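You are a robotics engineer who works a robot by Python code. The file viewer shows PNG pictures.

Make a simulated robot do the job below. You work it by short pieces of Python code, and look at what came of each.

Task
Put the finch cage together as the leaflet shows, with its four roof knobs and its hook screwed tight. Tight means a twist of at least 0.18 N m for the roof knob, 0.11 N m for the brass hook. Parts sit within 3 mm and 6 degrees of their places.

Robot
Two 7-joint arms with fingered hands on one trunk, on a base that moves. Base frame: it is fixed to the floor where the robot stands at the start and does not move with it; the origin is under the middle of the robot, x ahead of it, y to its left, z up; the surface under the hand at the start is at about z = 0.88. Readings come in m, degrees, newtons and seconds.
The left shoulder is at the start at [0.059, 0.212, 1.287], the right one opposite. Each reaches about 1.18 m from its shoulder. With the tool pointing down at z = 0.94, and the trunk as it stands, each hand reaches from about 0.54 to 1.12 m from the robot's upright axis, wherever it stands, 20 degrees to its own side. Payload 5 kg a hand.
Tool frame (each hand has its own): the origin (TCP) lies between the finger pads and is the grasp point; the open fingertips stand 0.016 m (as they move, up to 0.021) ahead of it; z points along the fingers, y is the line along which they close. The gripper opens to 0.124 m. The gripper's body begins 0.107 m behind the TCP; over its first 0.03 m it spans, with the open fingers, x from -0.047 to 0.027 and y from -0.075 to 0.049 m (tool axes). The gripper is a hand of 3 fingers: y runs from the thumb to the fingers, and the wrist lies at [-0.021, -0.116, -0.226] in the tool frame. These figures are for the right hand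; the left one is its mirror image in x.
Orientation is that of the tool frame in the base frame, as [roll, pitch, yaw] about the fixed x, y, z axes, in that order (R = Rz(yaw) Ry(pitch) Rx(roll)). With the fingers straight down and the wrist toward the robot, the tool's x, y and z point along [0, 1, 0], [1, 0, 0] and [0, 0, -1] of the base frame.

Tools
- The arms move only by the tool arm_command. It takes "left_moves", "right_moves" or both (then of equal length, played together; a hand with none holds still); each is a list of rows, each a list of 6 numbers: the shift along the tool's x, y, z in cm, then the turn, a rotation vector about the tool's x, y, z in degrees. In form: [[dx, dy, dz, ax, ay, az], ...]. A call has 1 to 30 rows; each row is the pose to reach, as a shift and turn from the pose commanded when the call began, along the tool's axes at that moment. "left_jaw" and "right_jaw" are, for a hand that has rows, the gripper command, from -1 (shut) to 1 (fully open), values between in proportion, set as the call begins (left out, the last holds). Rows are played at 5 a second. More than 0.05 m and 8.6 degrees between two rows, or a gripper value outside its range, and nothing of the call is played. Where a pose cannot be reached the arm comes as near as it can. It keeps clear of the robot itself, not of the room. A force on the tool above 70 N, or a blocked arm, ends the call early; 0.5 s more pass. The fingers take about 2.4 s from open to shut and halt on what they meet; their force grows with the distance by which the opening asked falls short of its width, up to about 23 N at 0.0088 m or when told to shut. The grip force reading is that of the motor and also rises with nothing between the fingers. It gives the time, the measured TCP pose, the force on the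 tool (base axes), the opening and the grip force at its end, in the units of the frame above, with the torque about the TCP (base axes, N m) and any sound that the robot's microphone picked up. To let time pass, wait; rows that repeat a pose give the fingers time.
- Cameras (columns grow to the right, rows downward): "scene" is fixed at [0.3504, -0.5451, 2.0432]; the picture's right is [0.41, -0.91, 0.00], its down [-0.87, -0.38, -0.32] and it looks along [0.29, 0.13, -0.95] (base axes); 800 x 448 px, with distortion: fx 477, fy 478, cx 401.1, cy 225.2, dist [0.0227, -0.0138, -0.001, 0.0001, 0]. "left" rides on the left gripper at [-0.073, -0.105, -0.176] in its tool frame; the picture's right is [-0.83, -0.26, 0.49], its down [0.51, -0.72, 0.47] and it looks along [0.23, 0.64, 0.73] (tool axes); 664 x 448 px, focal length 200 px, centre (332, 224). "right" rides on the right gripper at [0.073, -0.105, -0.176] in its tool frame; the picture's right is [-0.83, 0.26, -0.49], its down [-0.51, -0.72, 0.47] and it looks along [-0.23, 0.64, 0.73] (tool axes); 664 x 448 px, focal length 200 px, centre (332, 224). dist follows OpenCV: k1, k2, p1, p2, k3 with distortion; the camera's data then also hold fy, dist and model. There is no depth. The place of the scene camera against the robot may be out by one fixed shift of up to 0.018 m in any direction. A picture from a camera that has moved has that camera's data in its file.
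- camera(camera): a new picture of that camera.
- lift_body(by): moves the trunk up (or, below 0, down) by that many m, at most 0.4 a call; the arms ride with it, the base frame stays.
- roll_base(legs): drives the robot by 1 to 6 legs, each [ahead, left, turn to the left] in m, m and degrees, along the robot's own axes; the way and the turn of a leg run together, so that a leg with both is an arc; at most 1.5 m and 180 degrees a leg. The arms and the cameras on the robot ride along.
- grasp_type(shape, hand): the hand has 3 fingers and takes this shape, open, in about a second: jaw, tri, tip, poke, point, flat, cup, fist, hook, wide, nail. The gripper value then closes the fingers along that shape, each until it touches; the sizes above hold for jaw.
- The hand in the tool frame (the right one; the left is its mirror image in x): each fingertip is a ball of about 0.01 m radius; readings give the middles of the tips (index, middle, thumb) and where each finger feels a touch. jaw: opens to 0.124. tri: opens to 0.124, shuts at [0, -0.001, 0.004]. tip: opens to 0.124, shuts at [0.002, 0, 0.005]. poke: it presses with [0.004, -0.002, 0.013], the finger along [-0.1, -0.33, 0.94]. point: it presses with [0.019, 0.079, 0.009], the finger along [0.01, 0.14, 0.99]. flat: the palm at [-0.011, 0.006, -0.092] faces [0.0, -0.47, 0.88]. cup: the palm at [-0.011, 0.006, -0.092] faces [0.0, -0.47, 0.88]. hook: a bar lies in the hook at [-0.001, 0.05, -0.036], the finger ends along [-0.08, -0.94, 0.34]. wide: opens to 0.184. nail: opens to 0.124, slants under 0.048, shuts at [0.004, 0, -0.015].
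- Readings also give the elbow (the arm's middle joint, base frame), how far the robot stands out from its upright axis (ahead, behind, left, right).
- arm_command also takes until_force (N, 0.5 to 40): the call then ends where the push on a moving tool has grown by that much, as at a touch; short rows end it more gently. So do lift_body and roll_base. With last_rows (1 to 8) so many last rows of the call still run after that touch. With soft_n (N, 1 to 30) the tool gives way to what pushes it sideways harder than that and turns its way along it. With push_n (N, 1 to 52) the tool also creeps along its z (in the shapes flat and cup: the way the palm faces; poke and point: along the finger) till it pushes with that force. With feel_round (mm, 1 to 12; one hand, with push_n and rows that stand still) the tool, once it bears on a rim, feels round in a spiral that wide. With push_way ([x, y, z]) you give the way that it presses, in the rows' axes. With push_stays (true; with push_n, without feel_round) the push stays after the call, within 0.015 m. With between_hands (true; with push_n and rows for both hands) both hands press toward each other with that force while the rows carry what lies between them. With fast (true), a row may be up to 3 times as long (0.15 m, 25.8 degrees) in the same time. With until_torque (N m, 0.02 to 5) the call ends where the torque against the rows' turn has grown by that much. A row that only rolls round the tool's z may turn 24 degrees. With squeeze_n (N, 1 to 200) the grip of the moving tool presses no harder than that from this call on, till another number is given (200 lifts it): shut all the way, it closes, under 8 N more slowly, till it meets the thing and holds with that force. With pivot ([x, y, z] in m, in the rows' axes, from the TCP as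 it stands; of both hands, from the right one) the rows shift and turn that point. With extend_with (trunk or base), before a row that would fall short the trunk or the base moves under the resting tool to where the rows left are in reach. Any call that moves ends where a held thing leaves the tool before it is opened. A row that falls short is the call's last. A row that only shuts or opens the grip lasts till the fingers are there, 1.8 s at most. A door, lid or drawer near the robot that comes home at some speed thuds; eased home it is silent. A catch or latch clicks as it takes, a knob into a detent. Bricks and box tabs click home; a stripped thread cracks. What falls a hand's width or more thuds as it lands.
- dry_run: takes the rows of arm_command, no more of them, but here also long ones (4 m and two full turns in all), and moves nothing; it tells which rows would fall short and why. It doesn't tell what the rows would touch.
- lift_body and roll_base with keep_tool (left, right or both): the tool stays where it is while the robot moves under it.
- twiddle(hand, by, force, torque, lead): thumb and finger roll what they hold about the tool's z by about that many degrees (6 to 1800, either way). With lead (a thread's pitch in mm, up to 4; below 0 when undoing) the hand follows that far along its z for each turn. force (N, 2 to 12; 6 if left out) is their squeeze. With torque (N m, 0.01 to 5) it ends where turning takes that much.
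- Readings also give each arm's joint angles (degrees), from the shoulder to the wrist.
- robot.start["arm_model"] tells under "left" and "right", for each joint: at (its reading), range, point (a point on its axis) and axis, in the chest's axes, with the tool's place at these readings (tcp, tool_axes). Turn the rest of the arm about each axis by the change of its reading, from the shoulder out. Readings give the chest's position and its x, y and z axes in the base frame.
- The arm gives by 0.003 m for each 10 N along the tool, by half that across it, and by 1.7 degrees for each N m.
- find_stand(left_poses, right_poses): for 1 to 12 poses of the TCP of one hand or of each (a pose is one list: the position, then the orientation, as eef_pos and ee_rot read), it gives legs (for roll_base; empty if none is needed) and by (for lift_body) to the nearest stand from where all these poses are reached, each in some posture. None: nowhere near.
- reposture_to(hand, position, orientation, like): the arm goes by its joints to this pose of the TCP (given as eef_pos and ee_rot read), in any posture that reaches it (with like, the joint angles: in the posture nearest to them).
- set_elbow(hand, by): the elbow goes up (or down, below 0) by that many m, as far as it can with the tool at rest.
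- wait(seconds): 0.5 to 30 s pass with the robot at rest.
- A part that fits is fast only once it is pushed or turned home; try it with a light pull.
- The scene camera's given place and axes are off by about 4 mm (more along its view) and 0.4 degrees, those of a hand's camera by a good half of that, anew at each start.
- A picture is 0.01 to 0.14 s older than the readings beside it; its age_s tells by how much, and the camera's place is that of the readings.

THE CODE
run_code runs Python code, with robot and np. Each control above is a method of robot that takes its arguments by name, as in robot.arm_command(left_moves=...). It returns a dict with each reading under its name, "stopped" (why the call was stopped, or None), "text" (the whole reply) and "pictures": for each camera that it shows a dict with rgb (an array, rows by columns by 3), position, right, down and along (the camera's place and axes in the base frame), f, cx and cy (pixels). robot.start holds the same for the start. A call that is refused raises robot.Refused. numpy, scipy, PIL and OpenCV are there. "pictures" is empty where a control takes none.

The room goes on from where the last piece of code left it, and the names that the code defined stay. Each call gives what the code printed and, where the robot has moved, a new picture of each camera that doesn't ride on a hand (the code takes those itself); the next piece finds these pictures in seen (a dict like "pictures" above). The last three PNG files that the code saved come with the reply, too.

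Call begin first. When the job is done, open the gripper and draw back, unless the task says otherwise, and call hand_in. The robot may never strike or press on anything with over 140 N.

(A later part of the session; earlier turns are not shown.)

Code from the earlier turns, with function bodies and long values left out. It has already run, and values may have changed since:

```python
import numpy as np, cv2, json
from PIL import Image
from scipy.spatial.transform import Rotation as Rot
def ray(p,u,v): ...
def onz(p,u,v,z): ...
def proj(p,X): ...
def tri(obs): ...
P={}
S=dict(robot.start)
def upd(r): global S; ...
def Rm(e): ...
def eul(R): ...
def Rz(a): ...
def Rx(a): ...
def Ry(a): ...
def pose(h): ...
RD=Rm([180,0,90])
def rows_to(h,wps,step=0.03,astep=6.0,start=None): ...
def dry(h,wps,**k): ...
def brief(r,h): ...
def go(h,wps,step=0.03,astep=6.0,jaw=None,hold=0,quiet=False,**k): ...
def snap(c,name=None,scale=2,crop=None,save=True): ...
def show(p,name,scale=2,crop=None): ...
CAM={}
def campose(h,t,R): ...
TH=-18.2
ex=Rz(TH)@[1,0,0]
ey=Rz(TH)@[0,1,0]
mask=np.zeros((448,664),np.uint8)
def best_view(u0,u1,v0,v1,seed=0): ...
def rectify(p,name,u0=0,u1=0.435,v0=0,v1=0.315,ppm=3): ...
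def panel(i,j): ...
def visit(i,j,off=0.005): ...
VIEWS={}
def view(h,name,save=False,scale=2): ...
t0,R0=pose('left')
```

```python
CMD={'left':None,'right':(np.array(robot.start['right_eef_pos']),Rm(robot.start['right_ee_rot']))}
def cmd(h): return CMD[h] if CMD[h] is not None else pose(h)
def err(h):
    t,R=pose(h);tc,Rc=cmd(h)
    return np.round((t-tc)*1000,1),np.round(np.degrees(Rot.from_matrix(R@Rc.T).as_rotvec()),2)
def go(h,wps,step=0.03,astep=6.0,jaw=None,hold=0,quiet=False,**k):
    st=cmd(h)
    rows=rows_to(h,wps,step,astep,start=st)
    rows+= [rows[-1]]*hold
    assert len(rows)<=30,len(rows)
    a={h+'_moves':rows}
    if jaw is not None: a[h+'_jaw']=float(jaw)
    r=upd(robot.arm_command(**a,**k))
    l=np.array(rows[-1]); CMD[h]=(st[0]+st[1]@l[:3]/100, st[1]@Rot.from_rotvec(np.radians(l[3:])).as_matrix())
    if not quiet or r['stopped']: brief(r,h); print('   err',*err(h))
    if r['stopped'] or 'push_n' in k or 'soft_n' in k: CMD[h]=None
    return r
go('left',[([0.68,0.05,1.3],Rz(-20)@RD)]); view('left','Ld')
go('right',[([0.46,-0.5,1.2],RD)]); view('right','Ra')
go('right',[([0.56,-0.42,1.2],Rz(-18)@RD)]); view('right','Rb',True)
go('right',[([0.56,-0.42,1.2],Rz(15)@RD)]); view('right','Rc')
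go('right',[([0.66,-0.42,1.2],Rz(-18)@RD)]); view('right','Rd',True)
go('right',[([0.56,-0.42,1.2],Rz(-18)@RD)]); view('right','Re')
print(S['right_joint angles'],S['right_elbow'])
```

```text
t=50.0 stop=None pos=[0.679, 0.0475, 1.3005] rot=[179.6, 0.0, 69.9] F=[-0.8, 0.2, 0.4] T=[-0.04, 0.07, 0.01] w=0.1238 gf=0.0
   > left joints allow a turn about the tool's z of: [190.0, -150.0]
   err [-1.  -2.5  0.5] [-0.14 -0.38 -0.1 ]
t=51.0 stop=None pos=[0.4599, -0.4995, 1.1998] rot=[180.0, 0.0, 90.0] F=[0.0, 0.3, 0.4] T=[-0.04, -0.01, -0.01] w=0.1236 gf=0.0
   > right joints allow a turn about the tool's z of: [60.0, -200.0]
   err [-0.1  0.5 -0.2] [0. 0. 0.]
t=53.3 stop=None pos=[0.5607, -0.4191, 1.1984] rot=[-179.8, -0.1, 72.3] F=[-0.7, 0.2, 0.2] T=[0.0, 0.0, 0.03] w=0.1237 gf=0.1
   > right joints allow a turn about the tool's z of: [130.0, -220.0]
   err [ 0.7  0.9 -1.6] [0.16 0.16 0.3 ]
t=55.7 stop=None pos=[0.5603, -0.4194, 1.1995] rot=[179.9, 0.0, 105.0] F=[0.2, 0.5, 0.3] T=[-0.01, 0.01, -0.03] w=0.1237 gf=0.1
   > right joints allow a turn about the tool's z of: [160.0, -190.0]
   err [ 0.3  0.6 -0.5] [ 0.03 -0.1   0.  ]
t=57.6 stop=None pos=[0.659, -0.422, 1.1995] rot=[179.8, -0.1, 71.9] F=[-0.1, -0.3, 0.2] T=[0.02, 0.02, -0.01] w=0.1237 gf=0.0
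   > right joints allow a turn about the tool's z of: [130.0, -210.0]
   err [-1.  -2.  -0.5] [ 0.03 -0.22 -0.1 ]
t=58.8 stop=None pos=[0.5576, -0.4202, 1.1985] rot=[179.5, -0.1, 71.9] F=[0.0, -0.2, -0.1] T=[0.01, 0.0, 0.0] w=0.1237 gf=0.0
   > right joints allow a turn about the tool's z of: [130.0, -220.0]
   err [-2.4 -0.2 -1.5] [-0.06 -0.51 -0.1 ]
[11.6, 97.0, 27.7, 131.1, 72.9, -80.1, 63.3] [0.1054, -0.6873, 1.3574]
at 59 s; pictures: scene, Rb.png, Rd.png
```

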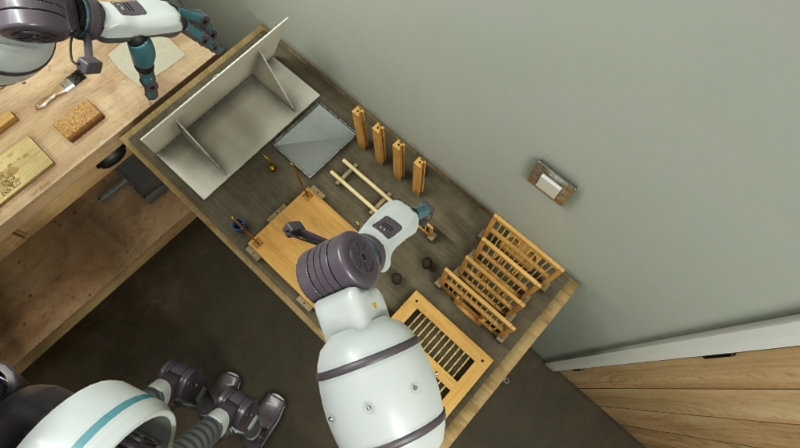

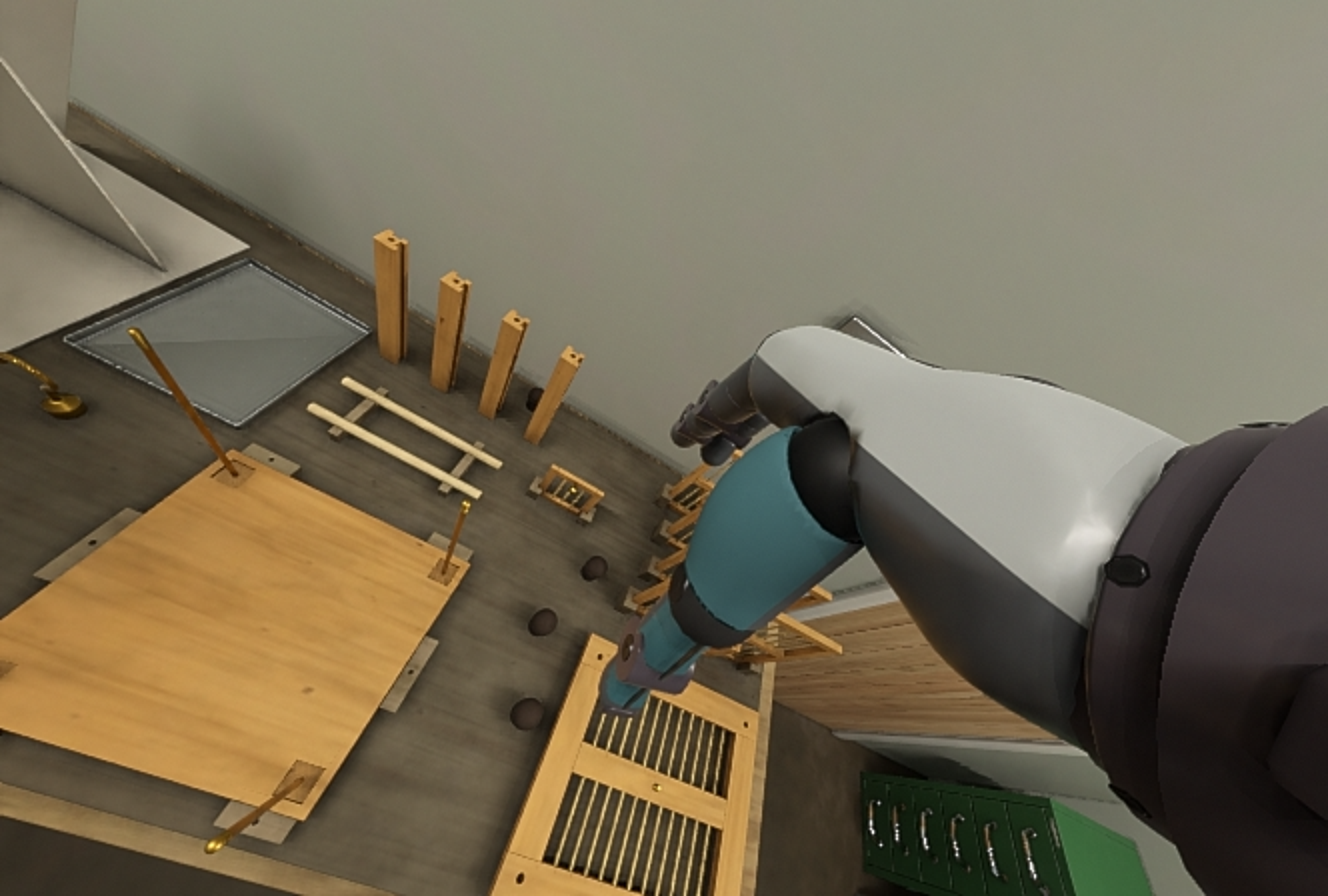

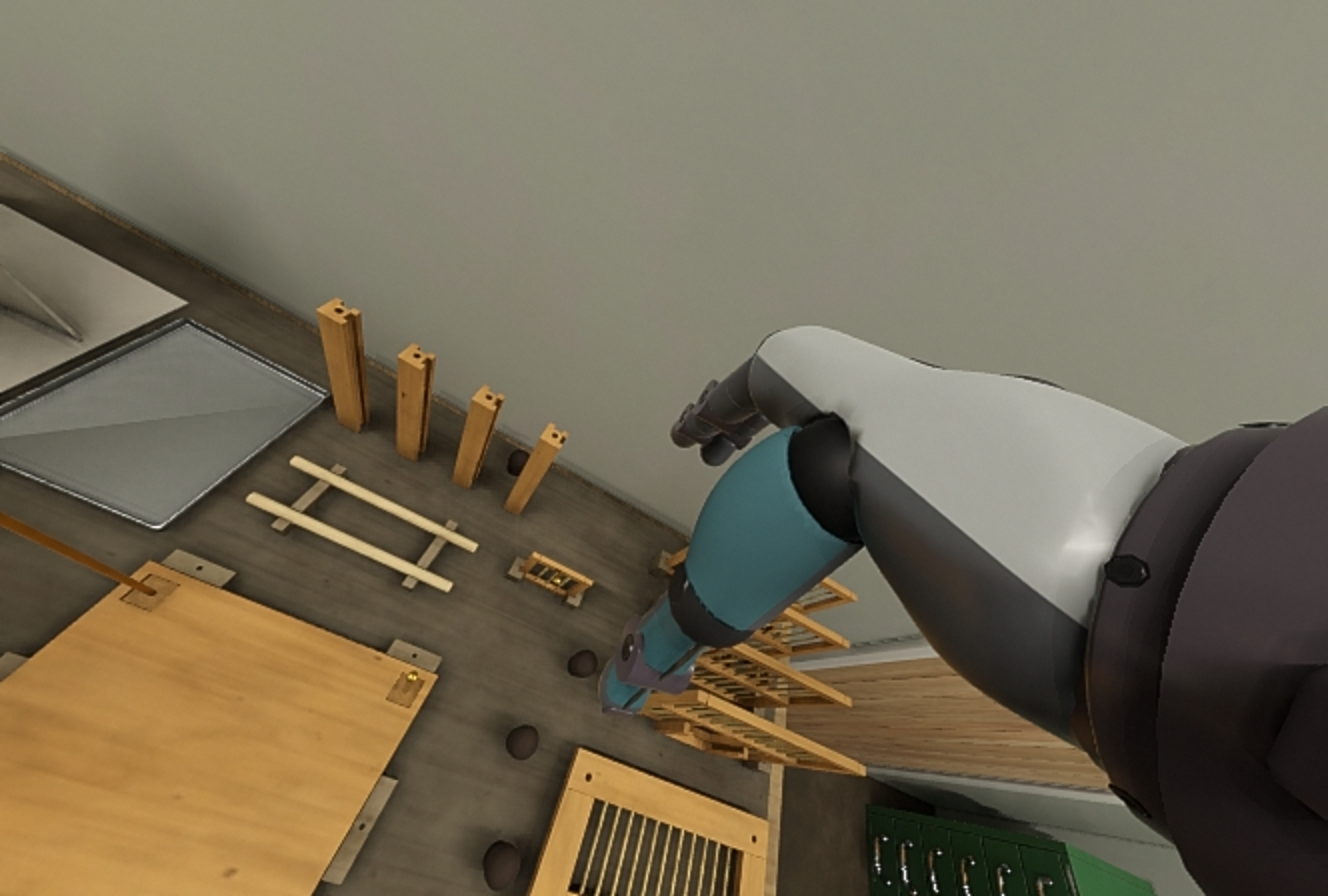

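```python
def wait(s=0.5): return upd(robot.wait(seconds=s))
for n in ['Ra','Rb','Rc','Rd','Re','La','Lb','Lc','Ld']:
    p=VIEWS[n]; c=p['R'].T@(p['position']-p['t']); M=p['R'].T@np.stack([p['right'],p['down'],p['along']],1)
    print(n,c,np.degrees(Rot.from_matrix(M@CAM[p['hand']][1].T).as_rotvec()),p['age_s'])
for i in range(3):
    wait(0.5); print(S['time'],err('right'),err('left'))
go('right',[([0.60,-0.42,1.2],Rz(-18)@RD)],hold=4)
wait(0.5); print(S['time'],err('right'))
go('right',[([0.56,-0.42,1.2],Rz(-18)@RD)],hold=4,step=0.01)
wait(0.5); print(S['time'],err('right'))
print(S['text'])
```

```text
Ra [ 0.0732 -0.1036 -0.1748] [ 0.0934 -0.0286 -0.0626] 0.024
Rb [ 0.073  -0.1051 -0.1748] [ 0.0513  0.0096 -0.1234] 0.047
Rc [ 0.0726 -0.1049 -0.1761] [ 0.0597  0.1174 -0.1415] 0.054
Rd [ 0.0742 -0.1046 -0.1761] [-0.0269  0.0303 -0.0879] 0.043
Re [ 0.0736 -0.1039 -0.1747] [ 0.0762  0.0451 -0.2173] 0.029
La [-0.0745 -0.1046 -0.1754] [ 0.0462  0.1089 -0.0389] 0.047
Lb [-0.0717 -0.1055 -0.1744] [-0.0392  0.0431  0.1446] 0.035
Lc [-0.0727 -0.1031 -0.1755] [ 0.143   0.0585 -0.0447] 0.023
Ld [-0.0715 -0.1055 -0.1754] [ 0.0295  0.1963 -0.0547] 0.029
59.3 (array([-2.7, -0.3, -1.3]), array([-0.19, -0.25, -0.1 ])) (array([-0.6, -3. ,  0.3]), array([-0.2 , -0.25, -0.1 ]))
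59.8 (array([-2.3, -0.1, -1.4]), array([-0.19, -0.25, -0.1 ])) (array([-0.2, -2.7,  0. ]), array([-0.2 , -0.25, -0.1 ]))
60.3 (array([-2.1,  0. , -1.4]), array([-0.19, -0.25, -0.1 ])) (array([-1.4, -2. ,  0.2]), array([-0.2 , -0.25, -0.1 ]))
t=61.8 stop=None pos=[0.5993, -0.4184, 1.1977] rot=[179.7, 0.1, 71.9] F=[-0.5, 0.2, 0.1] T=[0.03, -0.01, -0.04] w=0.1237 gf=0.1
   > left_mean force: [-0.05, -0.07, -0.07]
   > right_mean force: [0.18, 0.04, 0.04]
   > right joints allow a turn about the tool's z of: [130.0, -220.0]
   err [-0.7  1.6 -2.3] [-0.19 -0.25 -0.1 ]
62.3 (array([-0.8,  1.6, -2.3]), array([-0.19, -0.25, -0.1 ]))
t=64.0 stop=None pos=[0.5601, -0.4187, 1.1987] rot=[179.7, 0.1, 71.9] F=[0.5, 0.4, 0.1] T=[0.01, 0.02, 0.04] w=0.1237 gf=0.1
   > left_mean force: [0.09, 0.22, -0.22]
   > right_mean force: [-0.24, -0.16, 0.03]
   > right joints allow a turn about the tool's z of: [130.0, -220.0]
   err [ 0.1  1.3 -1.3] [-0.19 -0.25 -0.1 ]
64.5 (array([ 0.2,  1.3, -1.3]), array([-0.19, -0.25, -0.1 ]))
time: 64.5
left_eef_pos: [0.6786, 0.048, 1.3001]
left_ee_rot: [179.7, 0.1, 69.9]
left_wrist_force: [0.3, 0.4, -0.3]
left_mean force: [0.03, -0.12, -0.2]
left_ft_torque: [0.0, 0.03, -0.03]
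left_gripper_width: 0.1238
left_grip_force: 0.1
left_shape: jaw
left_fingertips: [[-0.0092, 0.0711, 0.004], [0.0164, 0.072, 0.0047], [0.0, -0.0726, 0.0021]]
left_joint angles: [107.4, 33.9, -51.6, 111.3, 67.8, -101.1, 45.9]
left_elbow: [0.4693, 0.4537, 1.2719]
right_eef_pos: [0.5602, -0.4187, 1.1987]
right_ee_rot: [179.7, 0.1, 71.9]
right_wrist_force: [-0.9, 0.1, -0.5]
right_mean force: [0.17, -0.34, -0.38]
right_ft_torque: [0.0, 0.01, 0.01]
right_gripper_width: 0.1237
right_grip_force: 0.0
right_shape: jaw
right_fingertips: [[0.0093, 0.0714, 0.0039], [-0.0164, 0.0727, 0.0053], [-0.0004, -0.0721, 0.0024]]
right_joint angles: [12.4, 97.7, 26.7, 130.7, 73.3, -79.7, 63.2]
right_elbow: [0.1036, -0.6833, 1.3598]
trunk travel left (down, up): [-0.477, 0.087]
robot x, y, heading: [-0.0015, -0.0013, 0.1]
stands out: [0.778, 0.26, 0.547, 0.771]
chest position: [0.0399, -0.0002, 1.2939]
chest axes: [[0.9221, 0.0, -0.3869], [0.0, 1.0, 0.0], [0.3869, 0.0, 0.9221]]
at 65 s; pictures: scene
```

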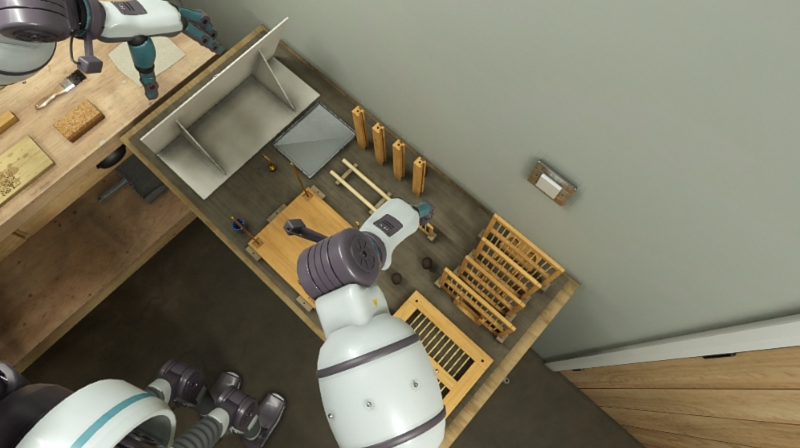

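```python
for n,h in [('left0','left'),('right0','right')]:
    P[n]['hand']=h; VIEWS[n]=P[n]
obs0={'A':{'left0':(1028,782),'Lc':(809,684),'Rb':(270,461),'Rd':(199,567)},
'B':{'La':(1090,492),'Lc':(941,566),'Rd':(415,655)},
'C':{'La':(1249,568),'Lb':(1026,453),'Lc':(1099,637),'Rb':(411,673),'Rd':(361,827)},
'D':{'Lb':(1135,553),'Lc':(1266,822),'right0':(223,531)},
'E':{'Lb':(976,694),'La':(1119,809),'right0':(56,369)},
'F':{'La':(976,681),'Lb':(846,615),'Lc':(874,835),'Rb':(94,542)},
'H1':{'Lb':(1061,314),'Lc':(1139,449),'Rb':(599,657),'Rd':(588,777)},
'H2':{'Lb':(1199,186),'Lc':(1310,294),'Rb':(746,724),'Rd':(753,839)},
'H3':{'Lb':(1298,379),'Rb':(520,878),'right0':(416,688)},
'K':{'La':(1225,636),'Lb':(1018,514),'Lc':(1098,729),'Rb':(308,690),'Rd':(230,872),'right0':(305,456)}}
LM={}
for k,o in obs0.items():
    X,e=tri([(VIEWS[n],u/2,v/2) for n,(u,v) in o.items()]); LM[k]=X; print(k,X,e)
LM['H4']=onz(VIEWS['right0'],595/2,864/2,LM['H3'][2]);print(LM['H4'])
```

```text
A [ 0.6827 -0.1493  0.8973] [2.0, 2.4, 1.6, 0.5]
B [ 0.6255 -0.3236  0.8962] [0.4, 1.0, 0.9]
C [ 0.508  -0.3217  0.8955] [0.8, 0.3, 1.5, 1.0, 2.0]
D [ 0.4164 -0.2515  0.8989] [0.9, 0.7, 1.6]
E [ 0.4734 -0.0787  0.8972] [0.4, 2.3, 2.2]
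F [ 0.5893 -0.0816  0.898 ] [1.5, 0.9, 1.8, 1.2]
H1 [ 0.5273 -0.499   0.9065] [1.9, 0.8, 0.4, 2.2]
H2 [ 0.4624 -0.6955  0.9041] [2.5, 0.9, 1.8, 3.1]
H3 [ 0.3658 -0.4424  0.9098] [1.6, 2.7, 2.0]
K [ 0.4942 -0.2522  0.9028] [0.4, 1.4, 0.8, 1.4, 2.1, 2.0]
[ 0.3026 -0.6352  0.9098]
at 65 s; pictures: none, as the robot has not moved
```

```python
def warp(p,O,a,b,ra,rb,ppm):
    """image of plane O+ s*a + t*b, s in ra, t in rb (m)"""
    s=np.arange(ra[0],ra[1]+1e-9,1e-3/ppm); t=np.arange(rb[0],rb[1]+1e-9,1e-3/ppm)
    U,V=np.meshgrid(s,t)
    X=np.array(O)+U.reshape(-1,1)*np.array(a)+V.reshape(-1,1)*np.array(b)
    uv=(proj(p,X)-0.5).astype(np.float32); uv[((X-p['position'])@p['along'])<0.01]=-10
    return cv2.remap(p['rgb'],uv[:,0].reshape(U.shape),uv[:,1].reshape(U.shape),cv2.INTER_CUBIC)
def finddot(p,X,rad,search=0.006):
    ppm=4;H=0.012
    im=warp(p,X,-ey,-ex,(-H,H),(-H,H),ppm); g=im.astype(np.float32).mean(2)
    s=rad*1000*ppm*0.75
    d=cv2.GaussianBlur(g,(0,0),s*1.5)-cv2.GaussianBlur(g,(0,0),s*0.8)
    n=g.shape[0];yy,xx=np.mgrid[:n,:n]; c=(n-1)/2
    d2=np.where((xx-c)**2+(yy-c)**2<(search*1000*ppm)**2,d,-1e9)
    i,j=np.unravel_index(d2.argmax(),d.shape)
    dj=0.5*(d[i,j-1]-d[i,j+1])/(d[i,j-1]-2*d[i,j]+d[i,j+1]-1e-9); di=0.5*(d[i-1,j]-d[i+1,j])/(d[i-1,j]-2*d[i,j]+d[i+1,j]-1e-9)
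    dj=np.clip(dj,-1,1);di=np.clip(di,-1,1)
    Y=X-ey*(j+dj-c)/ppm/1000-ex*(i+di-c)/ppm/1000
    im=im.copy(); cv2.circle(im,(j,i),1,(255,0,0),-1)
    return proj(p,Y)[0],d[i,j]/max(g.mean(),1),im
names=['left0','La','Lb','Lc','Ld','right0','Ra','Rb','Rc','Rd','Re']
rows=[];DET={}
for n in names:
    row=[]
    for k in LM:
        uv,c,im=finddot(VIEWS[n],LM[k],0.0035 if k[0]=='H' else 0.0025 if k=='K' else 0.0018)
        DET[n,k]=(uv,c); cv2.putText(im,f'{n[:2] if len(n)>2 else n}{k} {c:.2f}',(1,10),0,0.35,(255,255,255)); row.append(im)
    rows.append(np.hstack(row))
Image.fromarray(np.vstack(rows)).save('dots.png')
```

```text
at 65 s; pictures: dots.png
```

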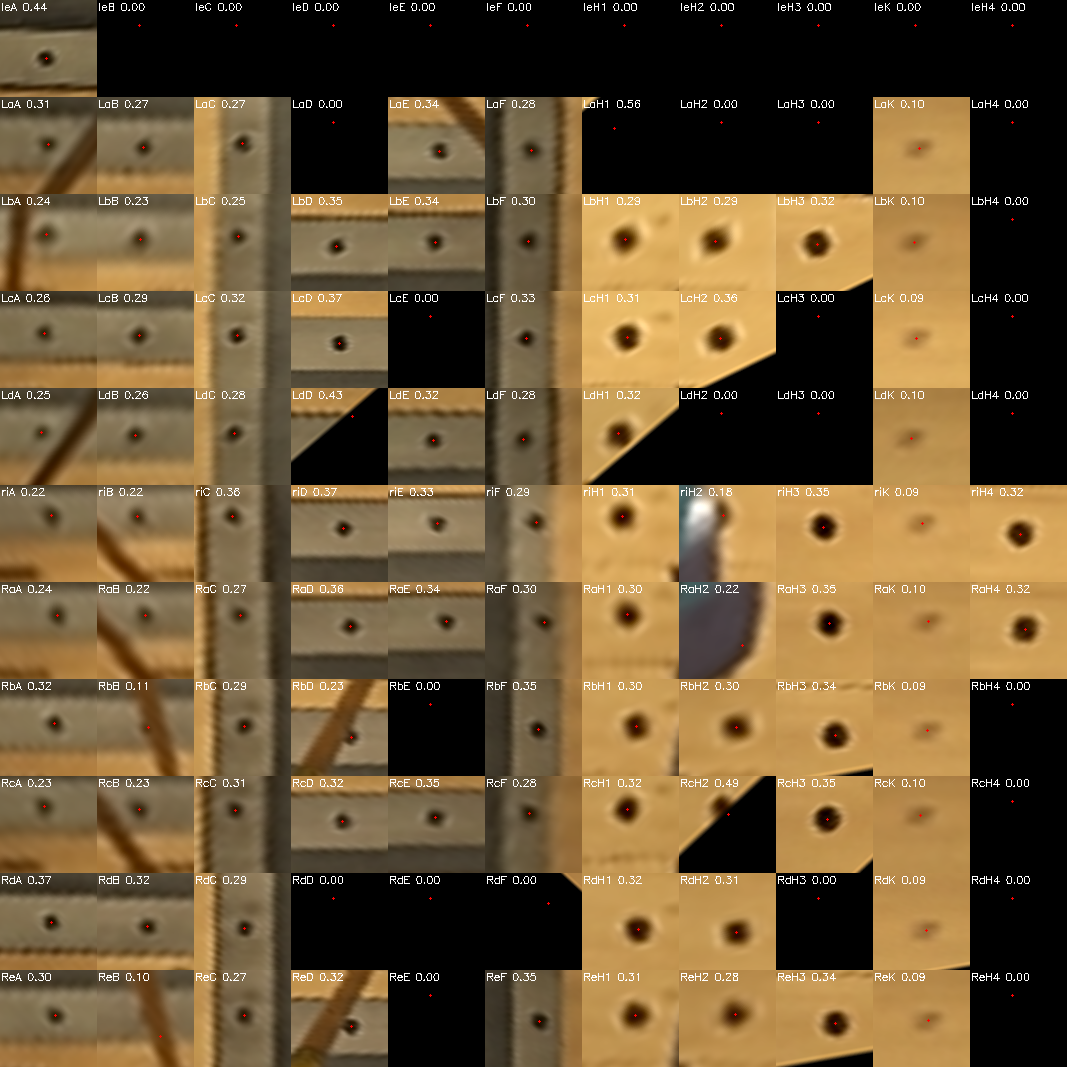

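```python
RT=Rz(TH)@RD
def ori(yaw=0,rx=0,ry=0): return Rz(TH)@Rx(rx)@Ry(ry)@Rz(yaw)@RD   # yaw about own axis then tilts about table axes
def tryview(h,name,t,R,save=False):
    d=dry(h,[(t,R)])['text']
    if 'every row' not in d: print(name,d); return
    go(h,[(t,R)],quiet=True,hold=2); view(h,name,save); print(name,*err(h),S[h+'_elbow'])
tryview('right','Rf',[0.5,-0.3,1.17],ori(20,0,15))
tryview('right','Rg',[0.5,-0.3,1.17],ori(40,0,0))
tryview('right','Rh',[0.52,-0.25,1.17],ori(10,20,0))
tryview('right','Ri',[0.55,-0.3,1.3],ori(10,20,10))
tryview('right','Rj',[0.62,-0.4,1.17],ori(30,-15,0))
tryview('right','Rk',[0.68,-0.36,1.17],ori(60,0,0))
tryview('right','Rl',[0.6,-0.45,1.17],ori(-10,0,-20))
tryview('right','Rm',[0.5,-0.6,1.17],ori(10,0,0),True)
tryview('right','Rn',[0.66,-0.72,1.17],ori(20,0,0),True)
tryview('right','Ro',[0.55,-0.72,1.2],ori(0,0,0),True)
```

```text
Rf [ 0.8 -0.9 -1.4] [-0.08  0.07 -0.16] [0.139, -0.6614, 1.4256]
Rg [-1.8 -0.9 -2. ] [ 0.04 -0.09  0.1 ] [0.1052, -0.6876, 1.3323]
Rh right hand would fall short: row 2 (row 2: joint 4 at its end (1 is at the shoulder); short by 0.004 m and 2.0 degrees; the last pose is in reach with the trunk moved by -0.05 m; with extend_with the robot looks for a place from which the rows are in reach)
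right fingertips at the last pose, as now bent (base frame): [[0.593, -0.251, 1.175], [0.591, -0.274, 1.165], [0.451, -0.238, 1.165]]
Ri [ 1.1  0.8 -0.5] [ 0.23  0.3  -0.26] [0.1164, -0.6725, 1.4161]
Rj [-1.8 -0.4 -1.1] [-0.26  0.01  0.12] [0.1723, -0.6408, 1.4614]
Rk [ 0.3 -0.3  0.1] [0.08 0.21 0.2 ] [0.2117, -0.6434, 1.4282]
Rl [-0.6 -0.2 -1. ] [ 0.18 -0.07  0.11] [0.0929, -0.6897, 1.2887]
Rm [ 0.8 -0.7 -0.2] [-0.2   0.03  0.2 ] [0.0252, -0.6675, 1.1431]
Rn [-1.6 -0.9 -1.9] [ 0.  -0.1 -0.2] [0.108, -0.6875, 1.3267]
Ro [0.5 0.5 0.2] [ 0.1  -0.03  0.3 ] [0.0548, -0.6841, 1.1961]
at 83 s; pictures: scene, Rm.png, Rn.png, Ro.png
```

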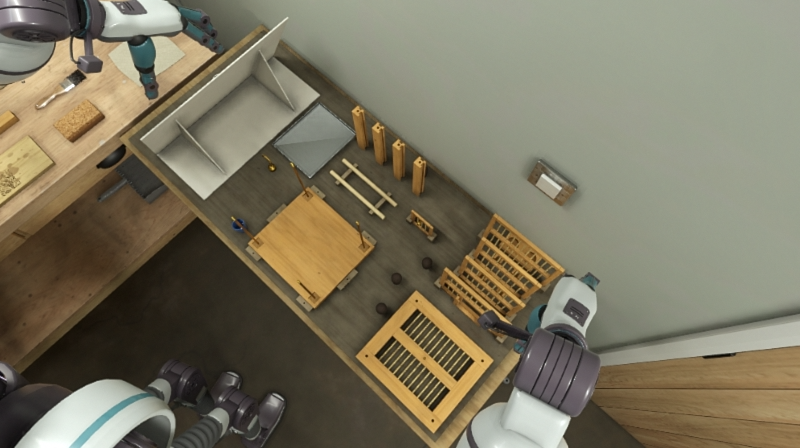

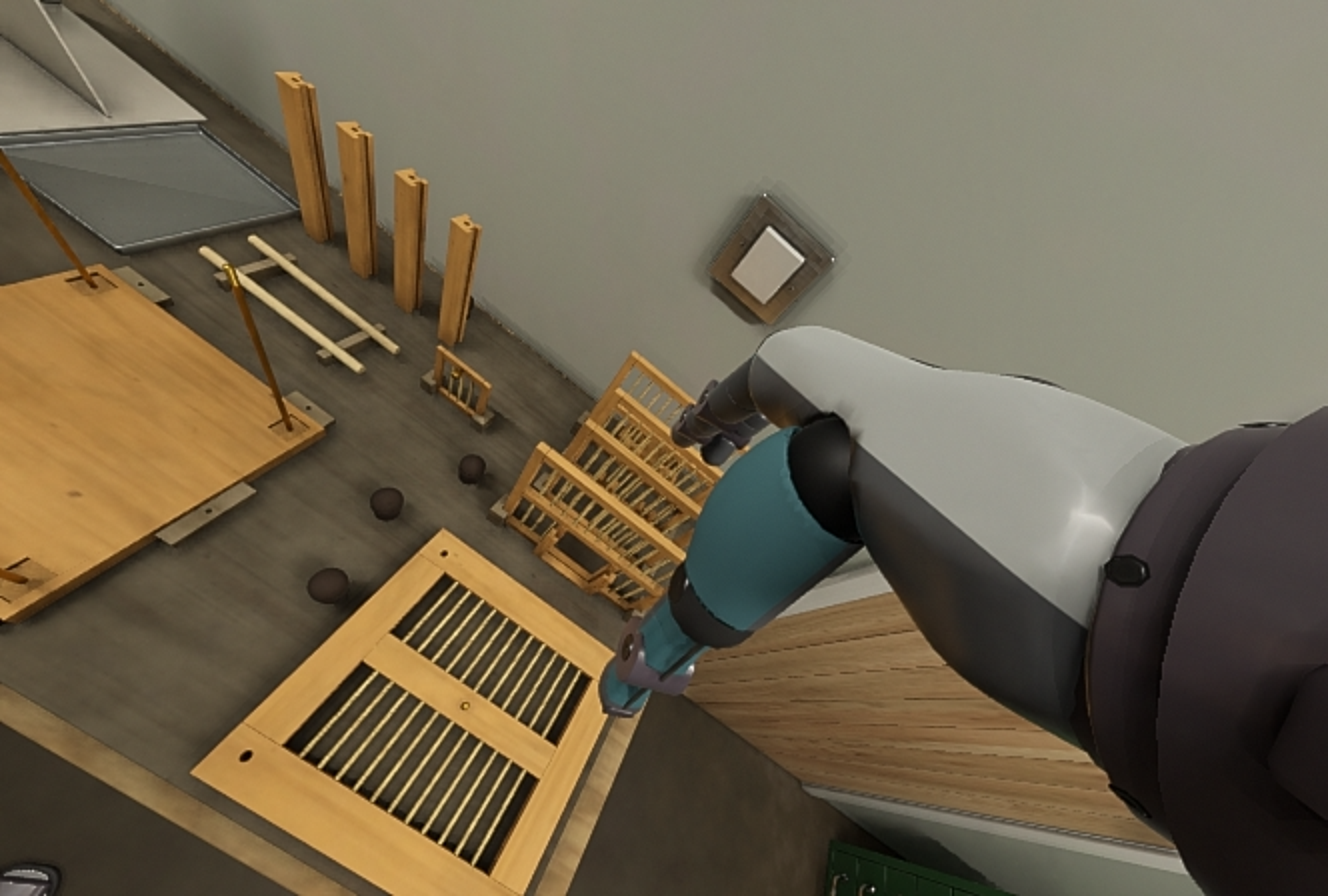

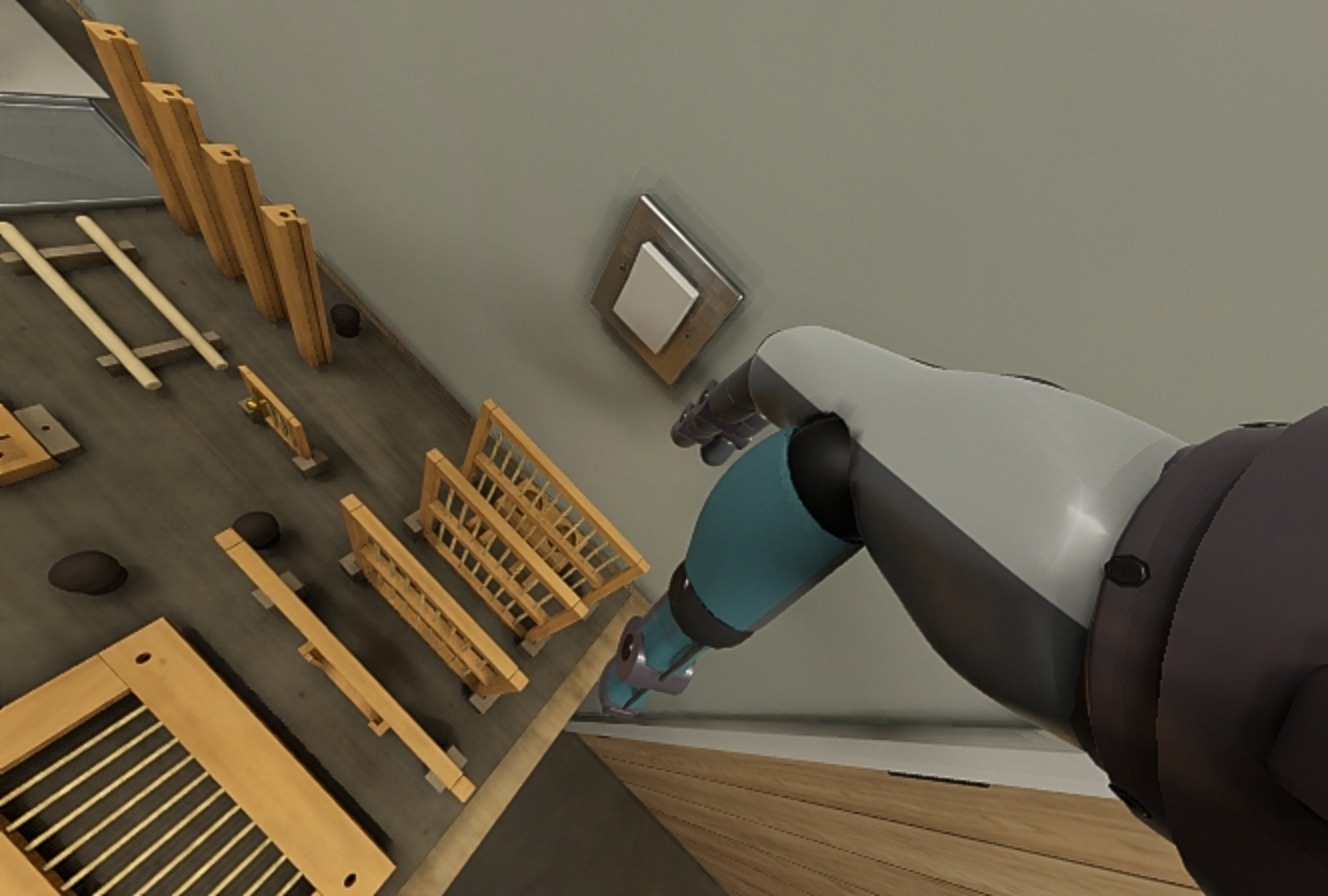

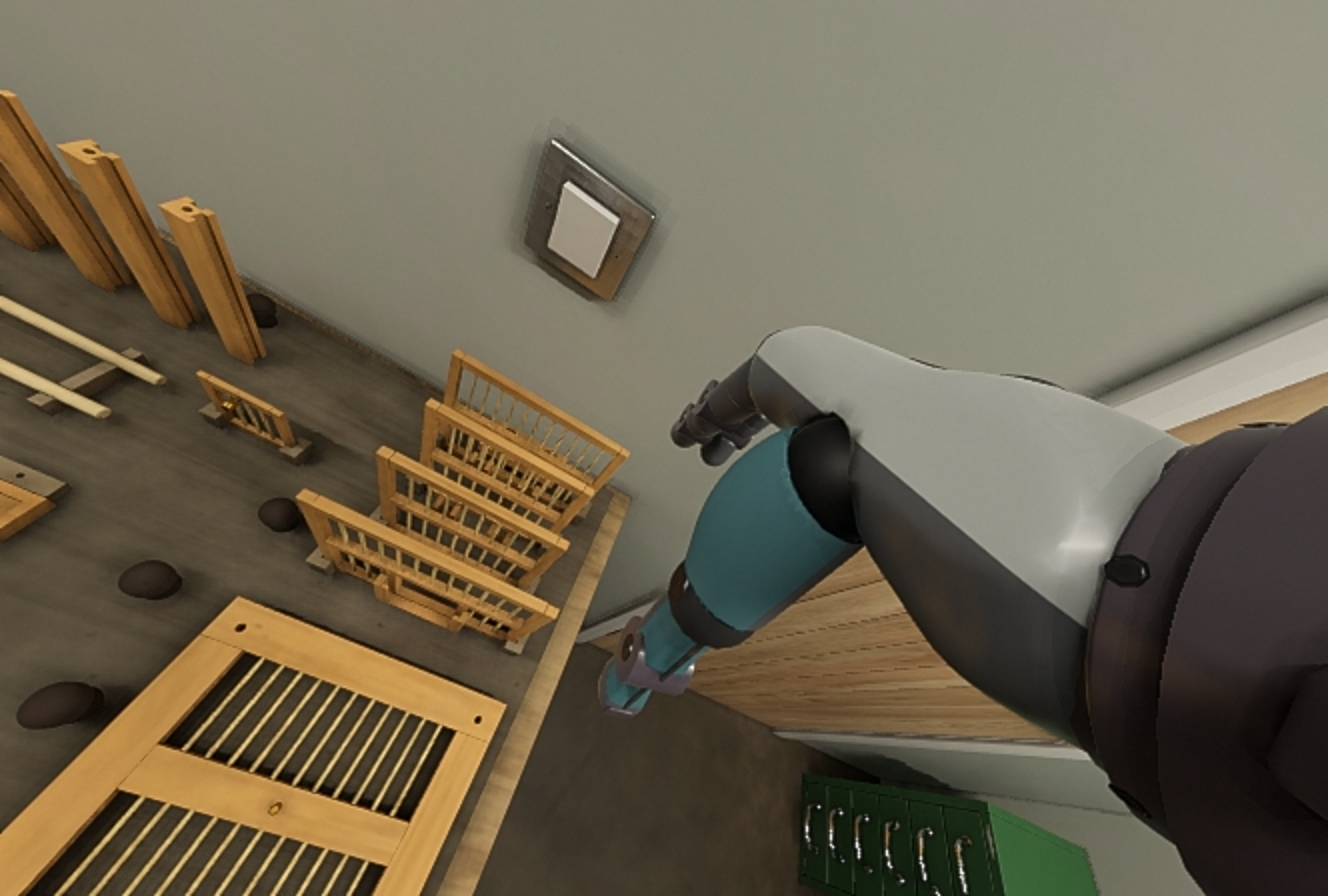

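```python
tryview('left','Le',[0.62,-0.1,1.2],ori(-10,0,15))
tryview('left','Lf',[0.66,-0.18,1.17],ori(-40,0,0))
tryview('left','Lg',[0.62,-0.2,1.17],ori(-10,-20,0))
tryview('left','Lh',[0.62,-0.25,1.25],ori(-20,-20,10))
tryview('left','Li',[0.68,-0.15,1.17],ori(-30,15,0))
tryview('left','Lj',[0.7,-0.22,1.17],ori(-60,0,0),True)
tryview('left','Lk',[0.72,-0.2,1.17],ori(10,0,-20))
tryview('left','Ll',[0.8,-0.25,1.17],ori(-10,0,0),True)
tryview('left','Lm',[0.72,-0.1,1.25],ori(-20,0,0))
```

```text
Le [-0.7  1.2 -1.2] [-0.2  -0.33 -0.12] [0.5183, 0.3472, 1.2522]
Lf [-0.4 -0.7  0.8] [-0.06 -0.28 -0.1 ] [0.521, 0.322, 1.2137]
Lg [ 1.1  0.5 -0.6] [-0.23 -0.18  0.02] [0.5043, 0.3308, 1.1523]
Lh [ 1.3  0.3 -0.7] [-0.16 -0.29 -0.24] [0.5289, 0.2632, 1.2146]
Li [ 1.3  1.4 -1.1] [-0.27 -0.03 -0.08] [0.5303, 0.3065, 1.2562]
Lj [ 0.1 -1.1  0.7] [-0.37 -0.18  0.3 ] [0.5277, 0.2686, 1.2137]
Lk [ 1.4 -0.5 -1.4] [-0.22 -0.15  0.  ] [0.5245, 0.2687, 1.1765]
Ll [ 0.4 -0.9  0.3] [-0.18 -0.13 -0.2 ] [0.5346, 0.2018, 1.2285]
Lm [ 1.8  0.1 -0.2] [-0.26 -0.17 -0.3 ] [0.5174, 0.3435, 1.2347]
at 102 s; pictures: scene, Lj.png, Ll.png
```

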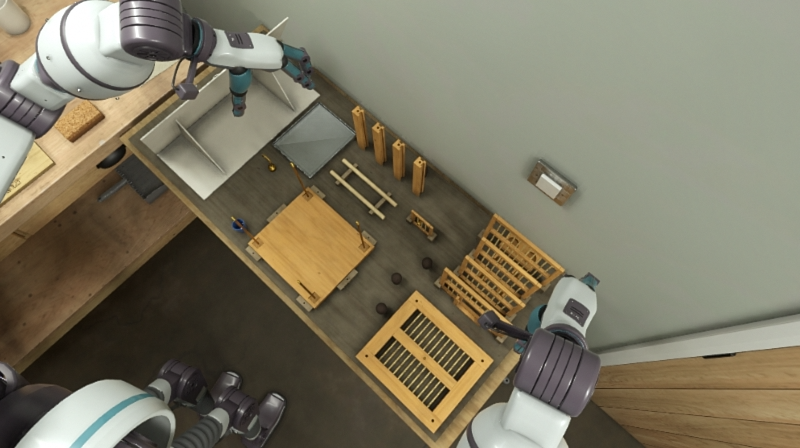

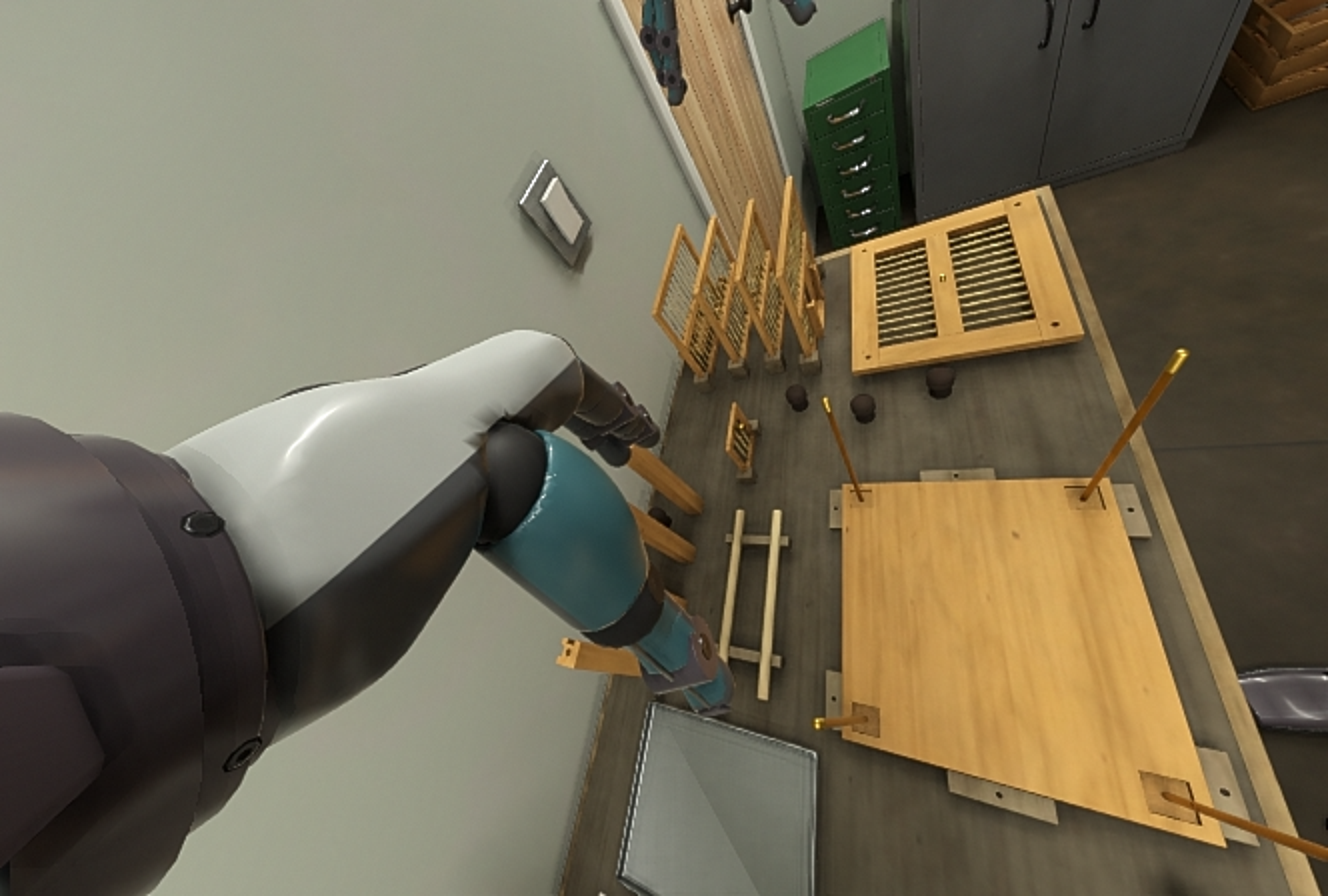

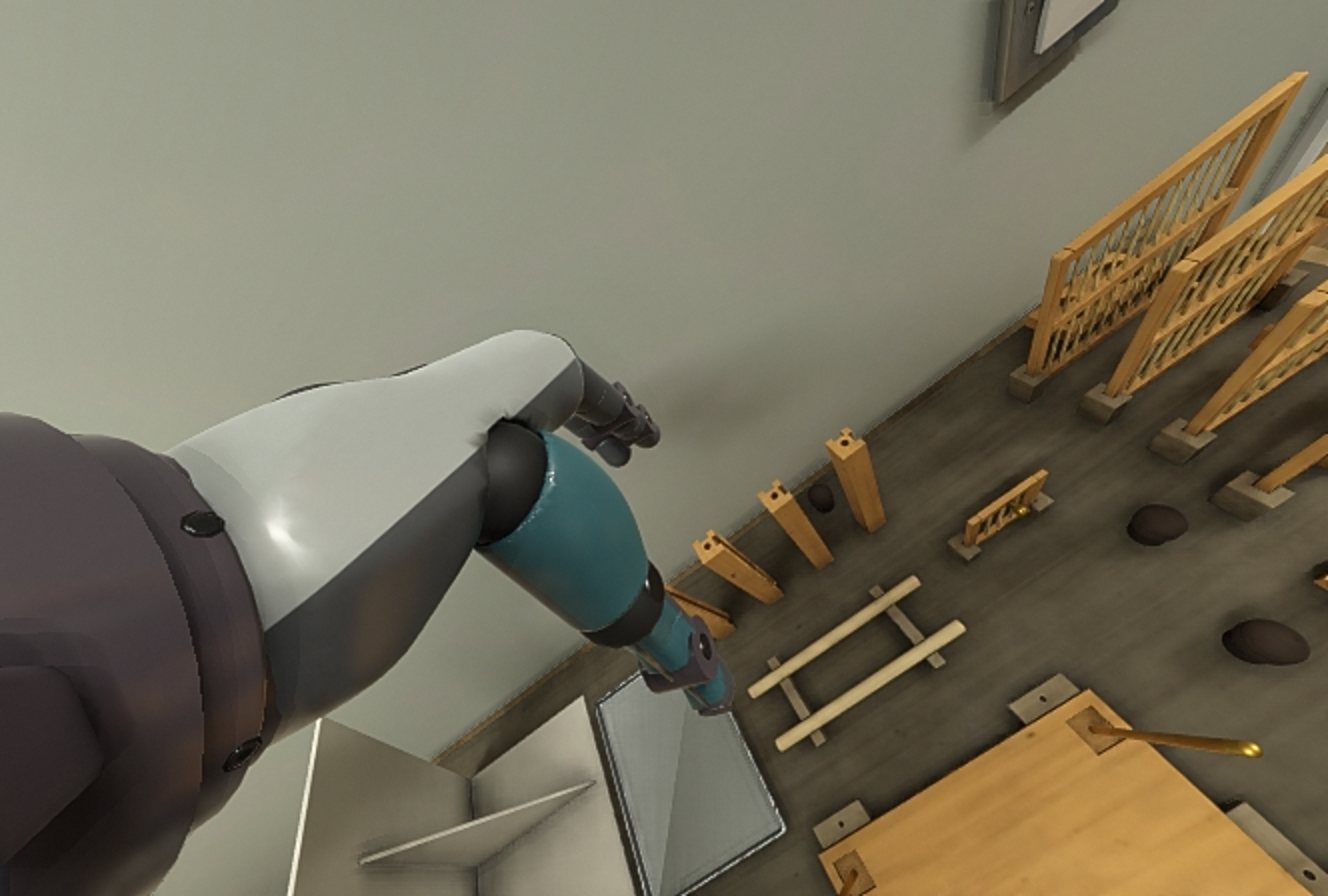

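```python
from scipy.optimize import least_squares
for k,o in {'P1':{'left0':(932,490),'Rb':(391,240),'Rd':(340,310),'Lb':(659,391)},'P2':{'left0':(1047,472),'Rd':(417,356),'Ll':(709,548),'Lc':(689,479)},'P3':{'left0':(1189,446),'Rd':(488,396),'Ll':(776,498),'Ro':(90,151)},'P4':{'Rd':(555,435),'Ll':(846,444),'Ro':(188,210),'Rn':(285,214)}}.items():
    X,e=tri([(VIEWS[n],u/2,v/2) for n,(u,v) in o.items()]); LM[k]=X; print(k,X,e)
def lmrad(k): return 0.0035 if k[0]=='H' else 0.0025 if k=='K' else 0.003 if k[0]=='P' else 0.0018
HM={'left':cv2.dilate(mask,np.ones((9,9),np.uint8))}; HM['right']=HM['left'][:,::-1]
def detect(p,keys,search=0.006):
    out={}
    for k in keys:
        if (LM[k]-p['position'])@p['along']<0.02: continue
        u,v=proj(p,LM[k])[0]
        if 'hand' in p and (not(8<u<656 and 8<v<440) or HM[p['hand']][int(v),int(u)]): continue
        uv,c,im=finddot(p,LM[k],lmrad(k),search)
        if (k=='K' and 0.07<c<0.13) or (k!='K' and c>0.17): out[k]=uv
    return out
OBS={n:detect(p,LM.keys()) for n,p in VIEWS.items()}
print({n:len(o) for n,o in OBS.items()})
def adj(p,d,dv=None,f=None):
    W=np.stack([p['right'],p['down'],p['along']],1); q=dict(p)
    pos=p['position']+W@d[:3]; W=W@Rot.from_rotvec(d[3:6]).as_matrix()
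    if dv is not None:
        pos=pos+dv[:3]; W=Rot.from_rotvec(dv[3:]).as_matrix()@W
    q.update(position=pos,right=W[:,0],down=W[:,1],along=W[:,2])
    if f is not None: q['f']=f
    return q
vn=[n for n in VIEWS if len(OBS[n])>=3]; ks=list(LM)
def unpack(x):
    return {'left':x[:7],'right':x[7:14]},x[14:14+3*len(ks)].reshape(-1,3),x[14+3*len(ks):].reshape(-1,6)
def res(x,detail=False):
    he,X,dv=unpack(x); r=[];det={}
    for i,n in enumerate(vn):
        p=VIEWS[n]; h=he[p['hand']]; q=adj(p,h[:6],dv[i],200.5+h[6]*1000)
        kk=list(OBS[n]); e=proj(q,X[[ks.index(k) for k in kk]])-np.array([OBS[n][k] for k in kk]); r.append(e.ravel()/0.15)
        det[n]=dict(zip(kk,np.linalg.norm(e,axis=1)))
    if detail: return det
    r.append((dv/np.array([6e-4]*3+[1.5e-3]*3)).ravel())
    for h in he.values(): r.append(h/np.array([4e-3]*3+[6e-3]*3+[1e-3]))
    return np.concatenate(r)
x0=np.r_[np.zeros(14),np.array([LM[k] for k in ks]).ravel(),np.zeros(6*len(vn))]
for it in range(3):
    sol=least_squares(res,x0,loss='soft_l1',x_scale=1e-3,max_nfev=40); x0=sol.x
    det=res(x0,True); nb=0
    for n in det:
        for k,e in det[n].items():
            if e>0.7: del OBS[n][k]; nb+=1
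    print('removed',nb,'rms',np.sqrt(np.mean([e**2 for d in det.values() for e in d.values() if e<0.7])))
he,X,dv=unpack(x0)
for h in he: print(h,he[h][:3]*1000,np.degrees(he[h][3:6]),he[h][6]*1000)
for k,Y in zip(ks,X): print(k,Y,Rz(-TH)@Y)
for n,d in zip(vn,dv): print(n,len(OBS[n]),np.round(d[:3]*1000,1),np.round(np.degrees(d[3:]),2))
```

```text
P1 [ 0.8559 -0.1976  1.0596] [1.3, 0.6, 1.1, 1.1]
P2 [ 0.8334 -0.258   1.0616] [1.6, 1.8, 2.9, 2.8]
P3 [ 0.8133 -0.3192  1.0607] [0.6, 2.4, 2.8, 1.0]
P4 [ 0.7933 -0.382   1.0601] [2.5, 2.7, 0.9, 1.1]
{'La': 10, 'Lb': 13, 'Lc': 11, 'Ld': 10, 'Ra': 13, 'Rb': 11, 'Rc': 12, 'Rd': 10, 'Re': 11, 'left0': 4, 'right0': 13, 'Rf': 11, 'Rg': 7, 'Ri': 7, 'Rj': 11, 'Rk': 7, 'Rl': 6, 'Rm': 10, 'Rn': 6, 'Ro': 4, 'Le': 14, 'Lf': 12, 'Lg': 10, 'Lh': 9, 'Li': 10, 'Lj': 12, 'Lk': 5, 'Ll': 6, 'Lm': 13}
removed 0 rms 0.07422283942973376
removed 0 rms 0.07422283939347482
removed 0 rms 0.07422283939347482
left [ 1.4048 -0.8877 -0.6466] [ 0.0366 -0.0621  0.0438] 0.052676364102323465
right [-1.6153  0.8297  0.7715] [ 0.2191 -0.31    0.2323] 0.10413940144613801
A [ 0.6821 -0.149   0.9032] [0.6945 0.0715 0.9032]
B [ 0.6249 -0.3201  0.9033] [ 0.6936 -0.1089  0.9033]
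C [ 0.5093 -0.3183  0.9033] [ 0.5833 -0.1433  0.9033]
D [ 0.4158 -0.2503  0.9033] [ 0.4732 -0.1079  0.9033]
E [ 0.4731 -0.0791  0.9035] [0.4741 0.0726 0.9035]
F [ 0.5886 -0.0809  0.9031] [0.5845 0.107  0.9031]
H1 [ 0.5279 -0.4924  0.9145] [ 0.6553 -0.3029  0.9145]
H2 [ 0.4646 -0.6825  0.9137] [ 0.6546 -0.5033  0.9137]
H3 [ 0.3671 -0.4385  0.9149] [ 0.4857 -0.3019  0.9149]
K [ 0.4945 -0.2503  0.9071] [ 0.5479 -0.0833  0.9071]
H4 [ 0.3039 -0.6275  0.915 ] [ 0.4847 -0.5012  0.915 ]
P1 [ 0.8529 -0.1958  1.0634] [0.8714 0.0803 1.0634]
P2 [ 0.8325 -0.2574  1.0634] [0.8712 0.0155 1.0634]
P3 [ 0.812  -0.319   1.0633] [ 0.871  -0.0494  1.0633]
P4 [ 0.7913 -0.3803  1.0633] [ 0.8705 -0.1142  1.0633]
La 10 [0.1 0.3 0.1] [0.03 0.01 0.01]
Lb 13 [0.  0.4 0.8] [-0.02  0.04  0.12]
Lc 11 [-0.5  0.6 -0.6] [0.1  0.06 0.01]
Ld 10 [-0.1 -0.4 -0. ] [-0.1   0.02 -0.03]
Ra 13 [-0.1  0.3  0.4] [ 0.12 -0.    0.02]
Rb 11 [ 0.1 -0.   0.1] [-0.   -0.02  0.01]
Rc 12 [-0.1  0.  -0.6] [-0.03  0.02 -0.  ]
Rd 10 [ 0.2  0.1 -0.5] [-0.07  0.03 -0.02]
Re 11 [-0.4  0.2  0.5] [-0.01 -0.04 -0.08]
left0 4 [ 0.3 -0.1  0.1] [-0.01 -0.04  0.02]
right0 13 [-0.1 -0.1  0.1] [0.05 0.01 0.1 ]
Rf 11 [-0.  -0.1 -0.4] [-0.01  0.03  0.04]
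Rg 7 [ 0.2 -0.2 -0.3] [-0.03 -0.01 -0.02]
Ri 7 [-0.  -0.3 -0.4] [ 0.01  0.03 -0.09]
Rj 11 [ 0.3  0.2 -0.4] [-0.05 -0.04  0.03]
Rk 7 [-0.2  0.2  0.1] [0.01 0.01 0.11]
Rl 6 [-0.1  0.4  0.2] [0.02 0.01 0.  ]
Rm 10 [-0.4 -0.8  0.9] [ 0.07  0.02 -0.02]
Rn 6 [-0.2 -0.1  1. ] [ 0.08  0.01 -0.  ]
Ro 4 [ 0.5  0.1 -1. ] [-0.13 -0.05 -0.02]
Le 14 [ 0.1 -0.1  0.4] [ 0.05 -0.14 -0.18]
Lf 12 [-0.1 -0.5  0.1] [ 0.01 -0.01  0.04]
Lg 10 [ 0.  -0.3 -0.5] [ 0.01 -0.03 -0.02]
Lh 9 [-0.2 -0.3 -0.2] [-0.03  0.05  0.05]
Li 10 [0.5 1.2 0.1] [ 0.05 -0.03 -0.05]
Lj 12 [-0.   0.1  0.3] [-0.04 -0.   -0.05]
Lk 5 [ 0.  -0.2 -0.1] [-0.02 -0.01 -0.03]
Ll 6 [0.3 0.1 0.8] [-0.04  0.02 -0.03]
Lm 13 [-0.2 -0.3 -1.4] [ 0.01 -0.    0.05]
at 102 s; pictures: none, as the robot has not moved
```

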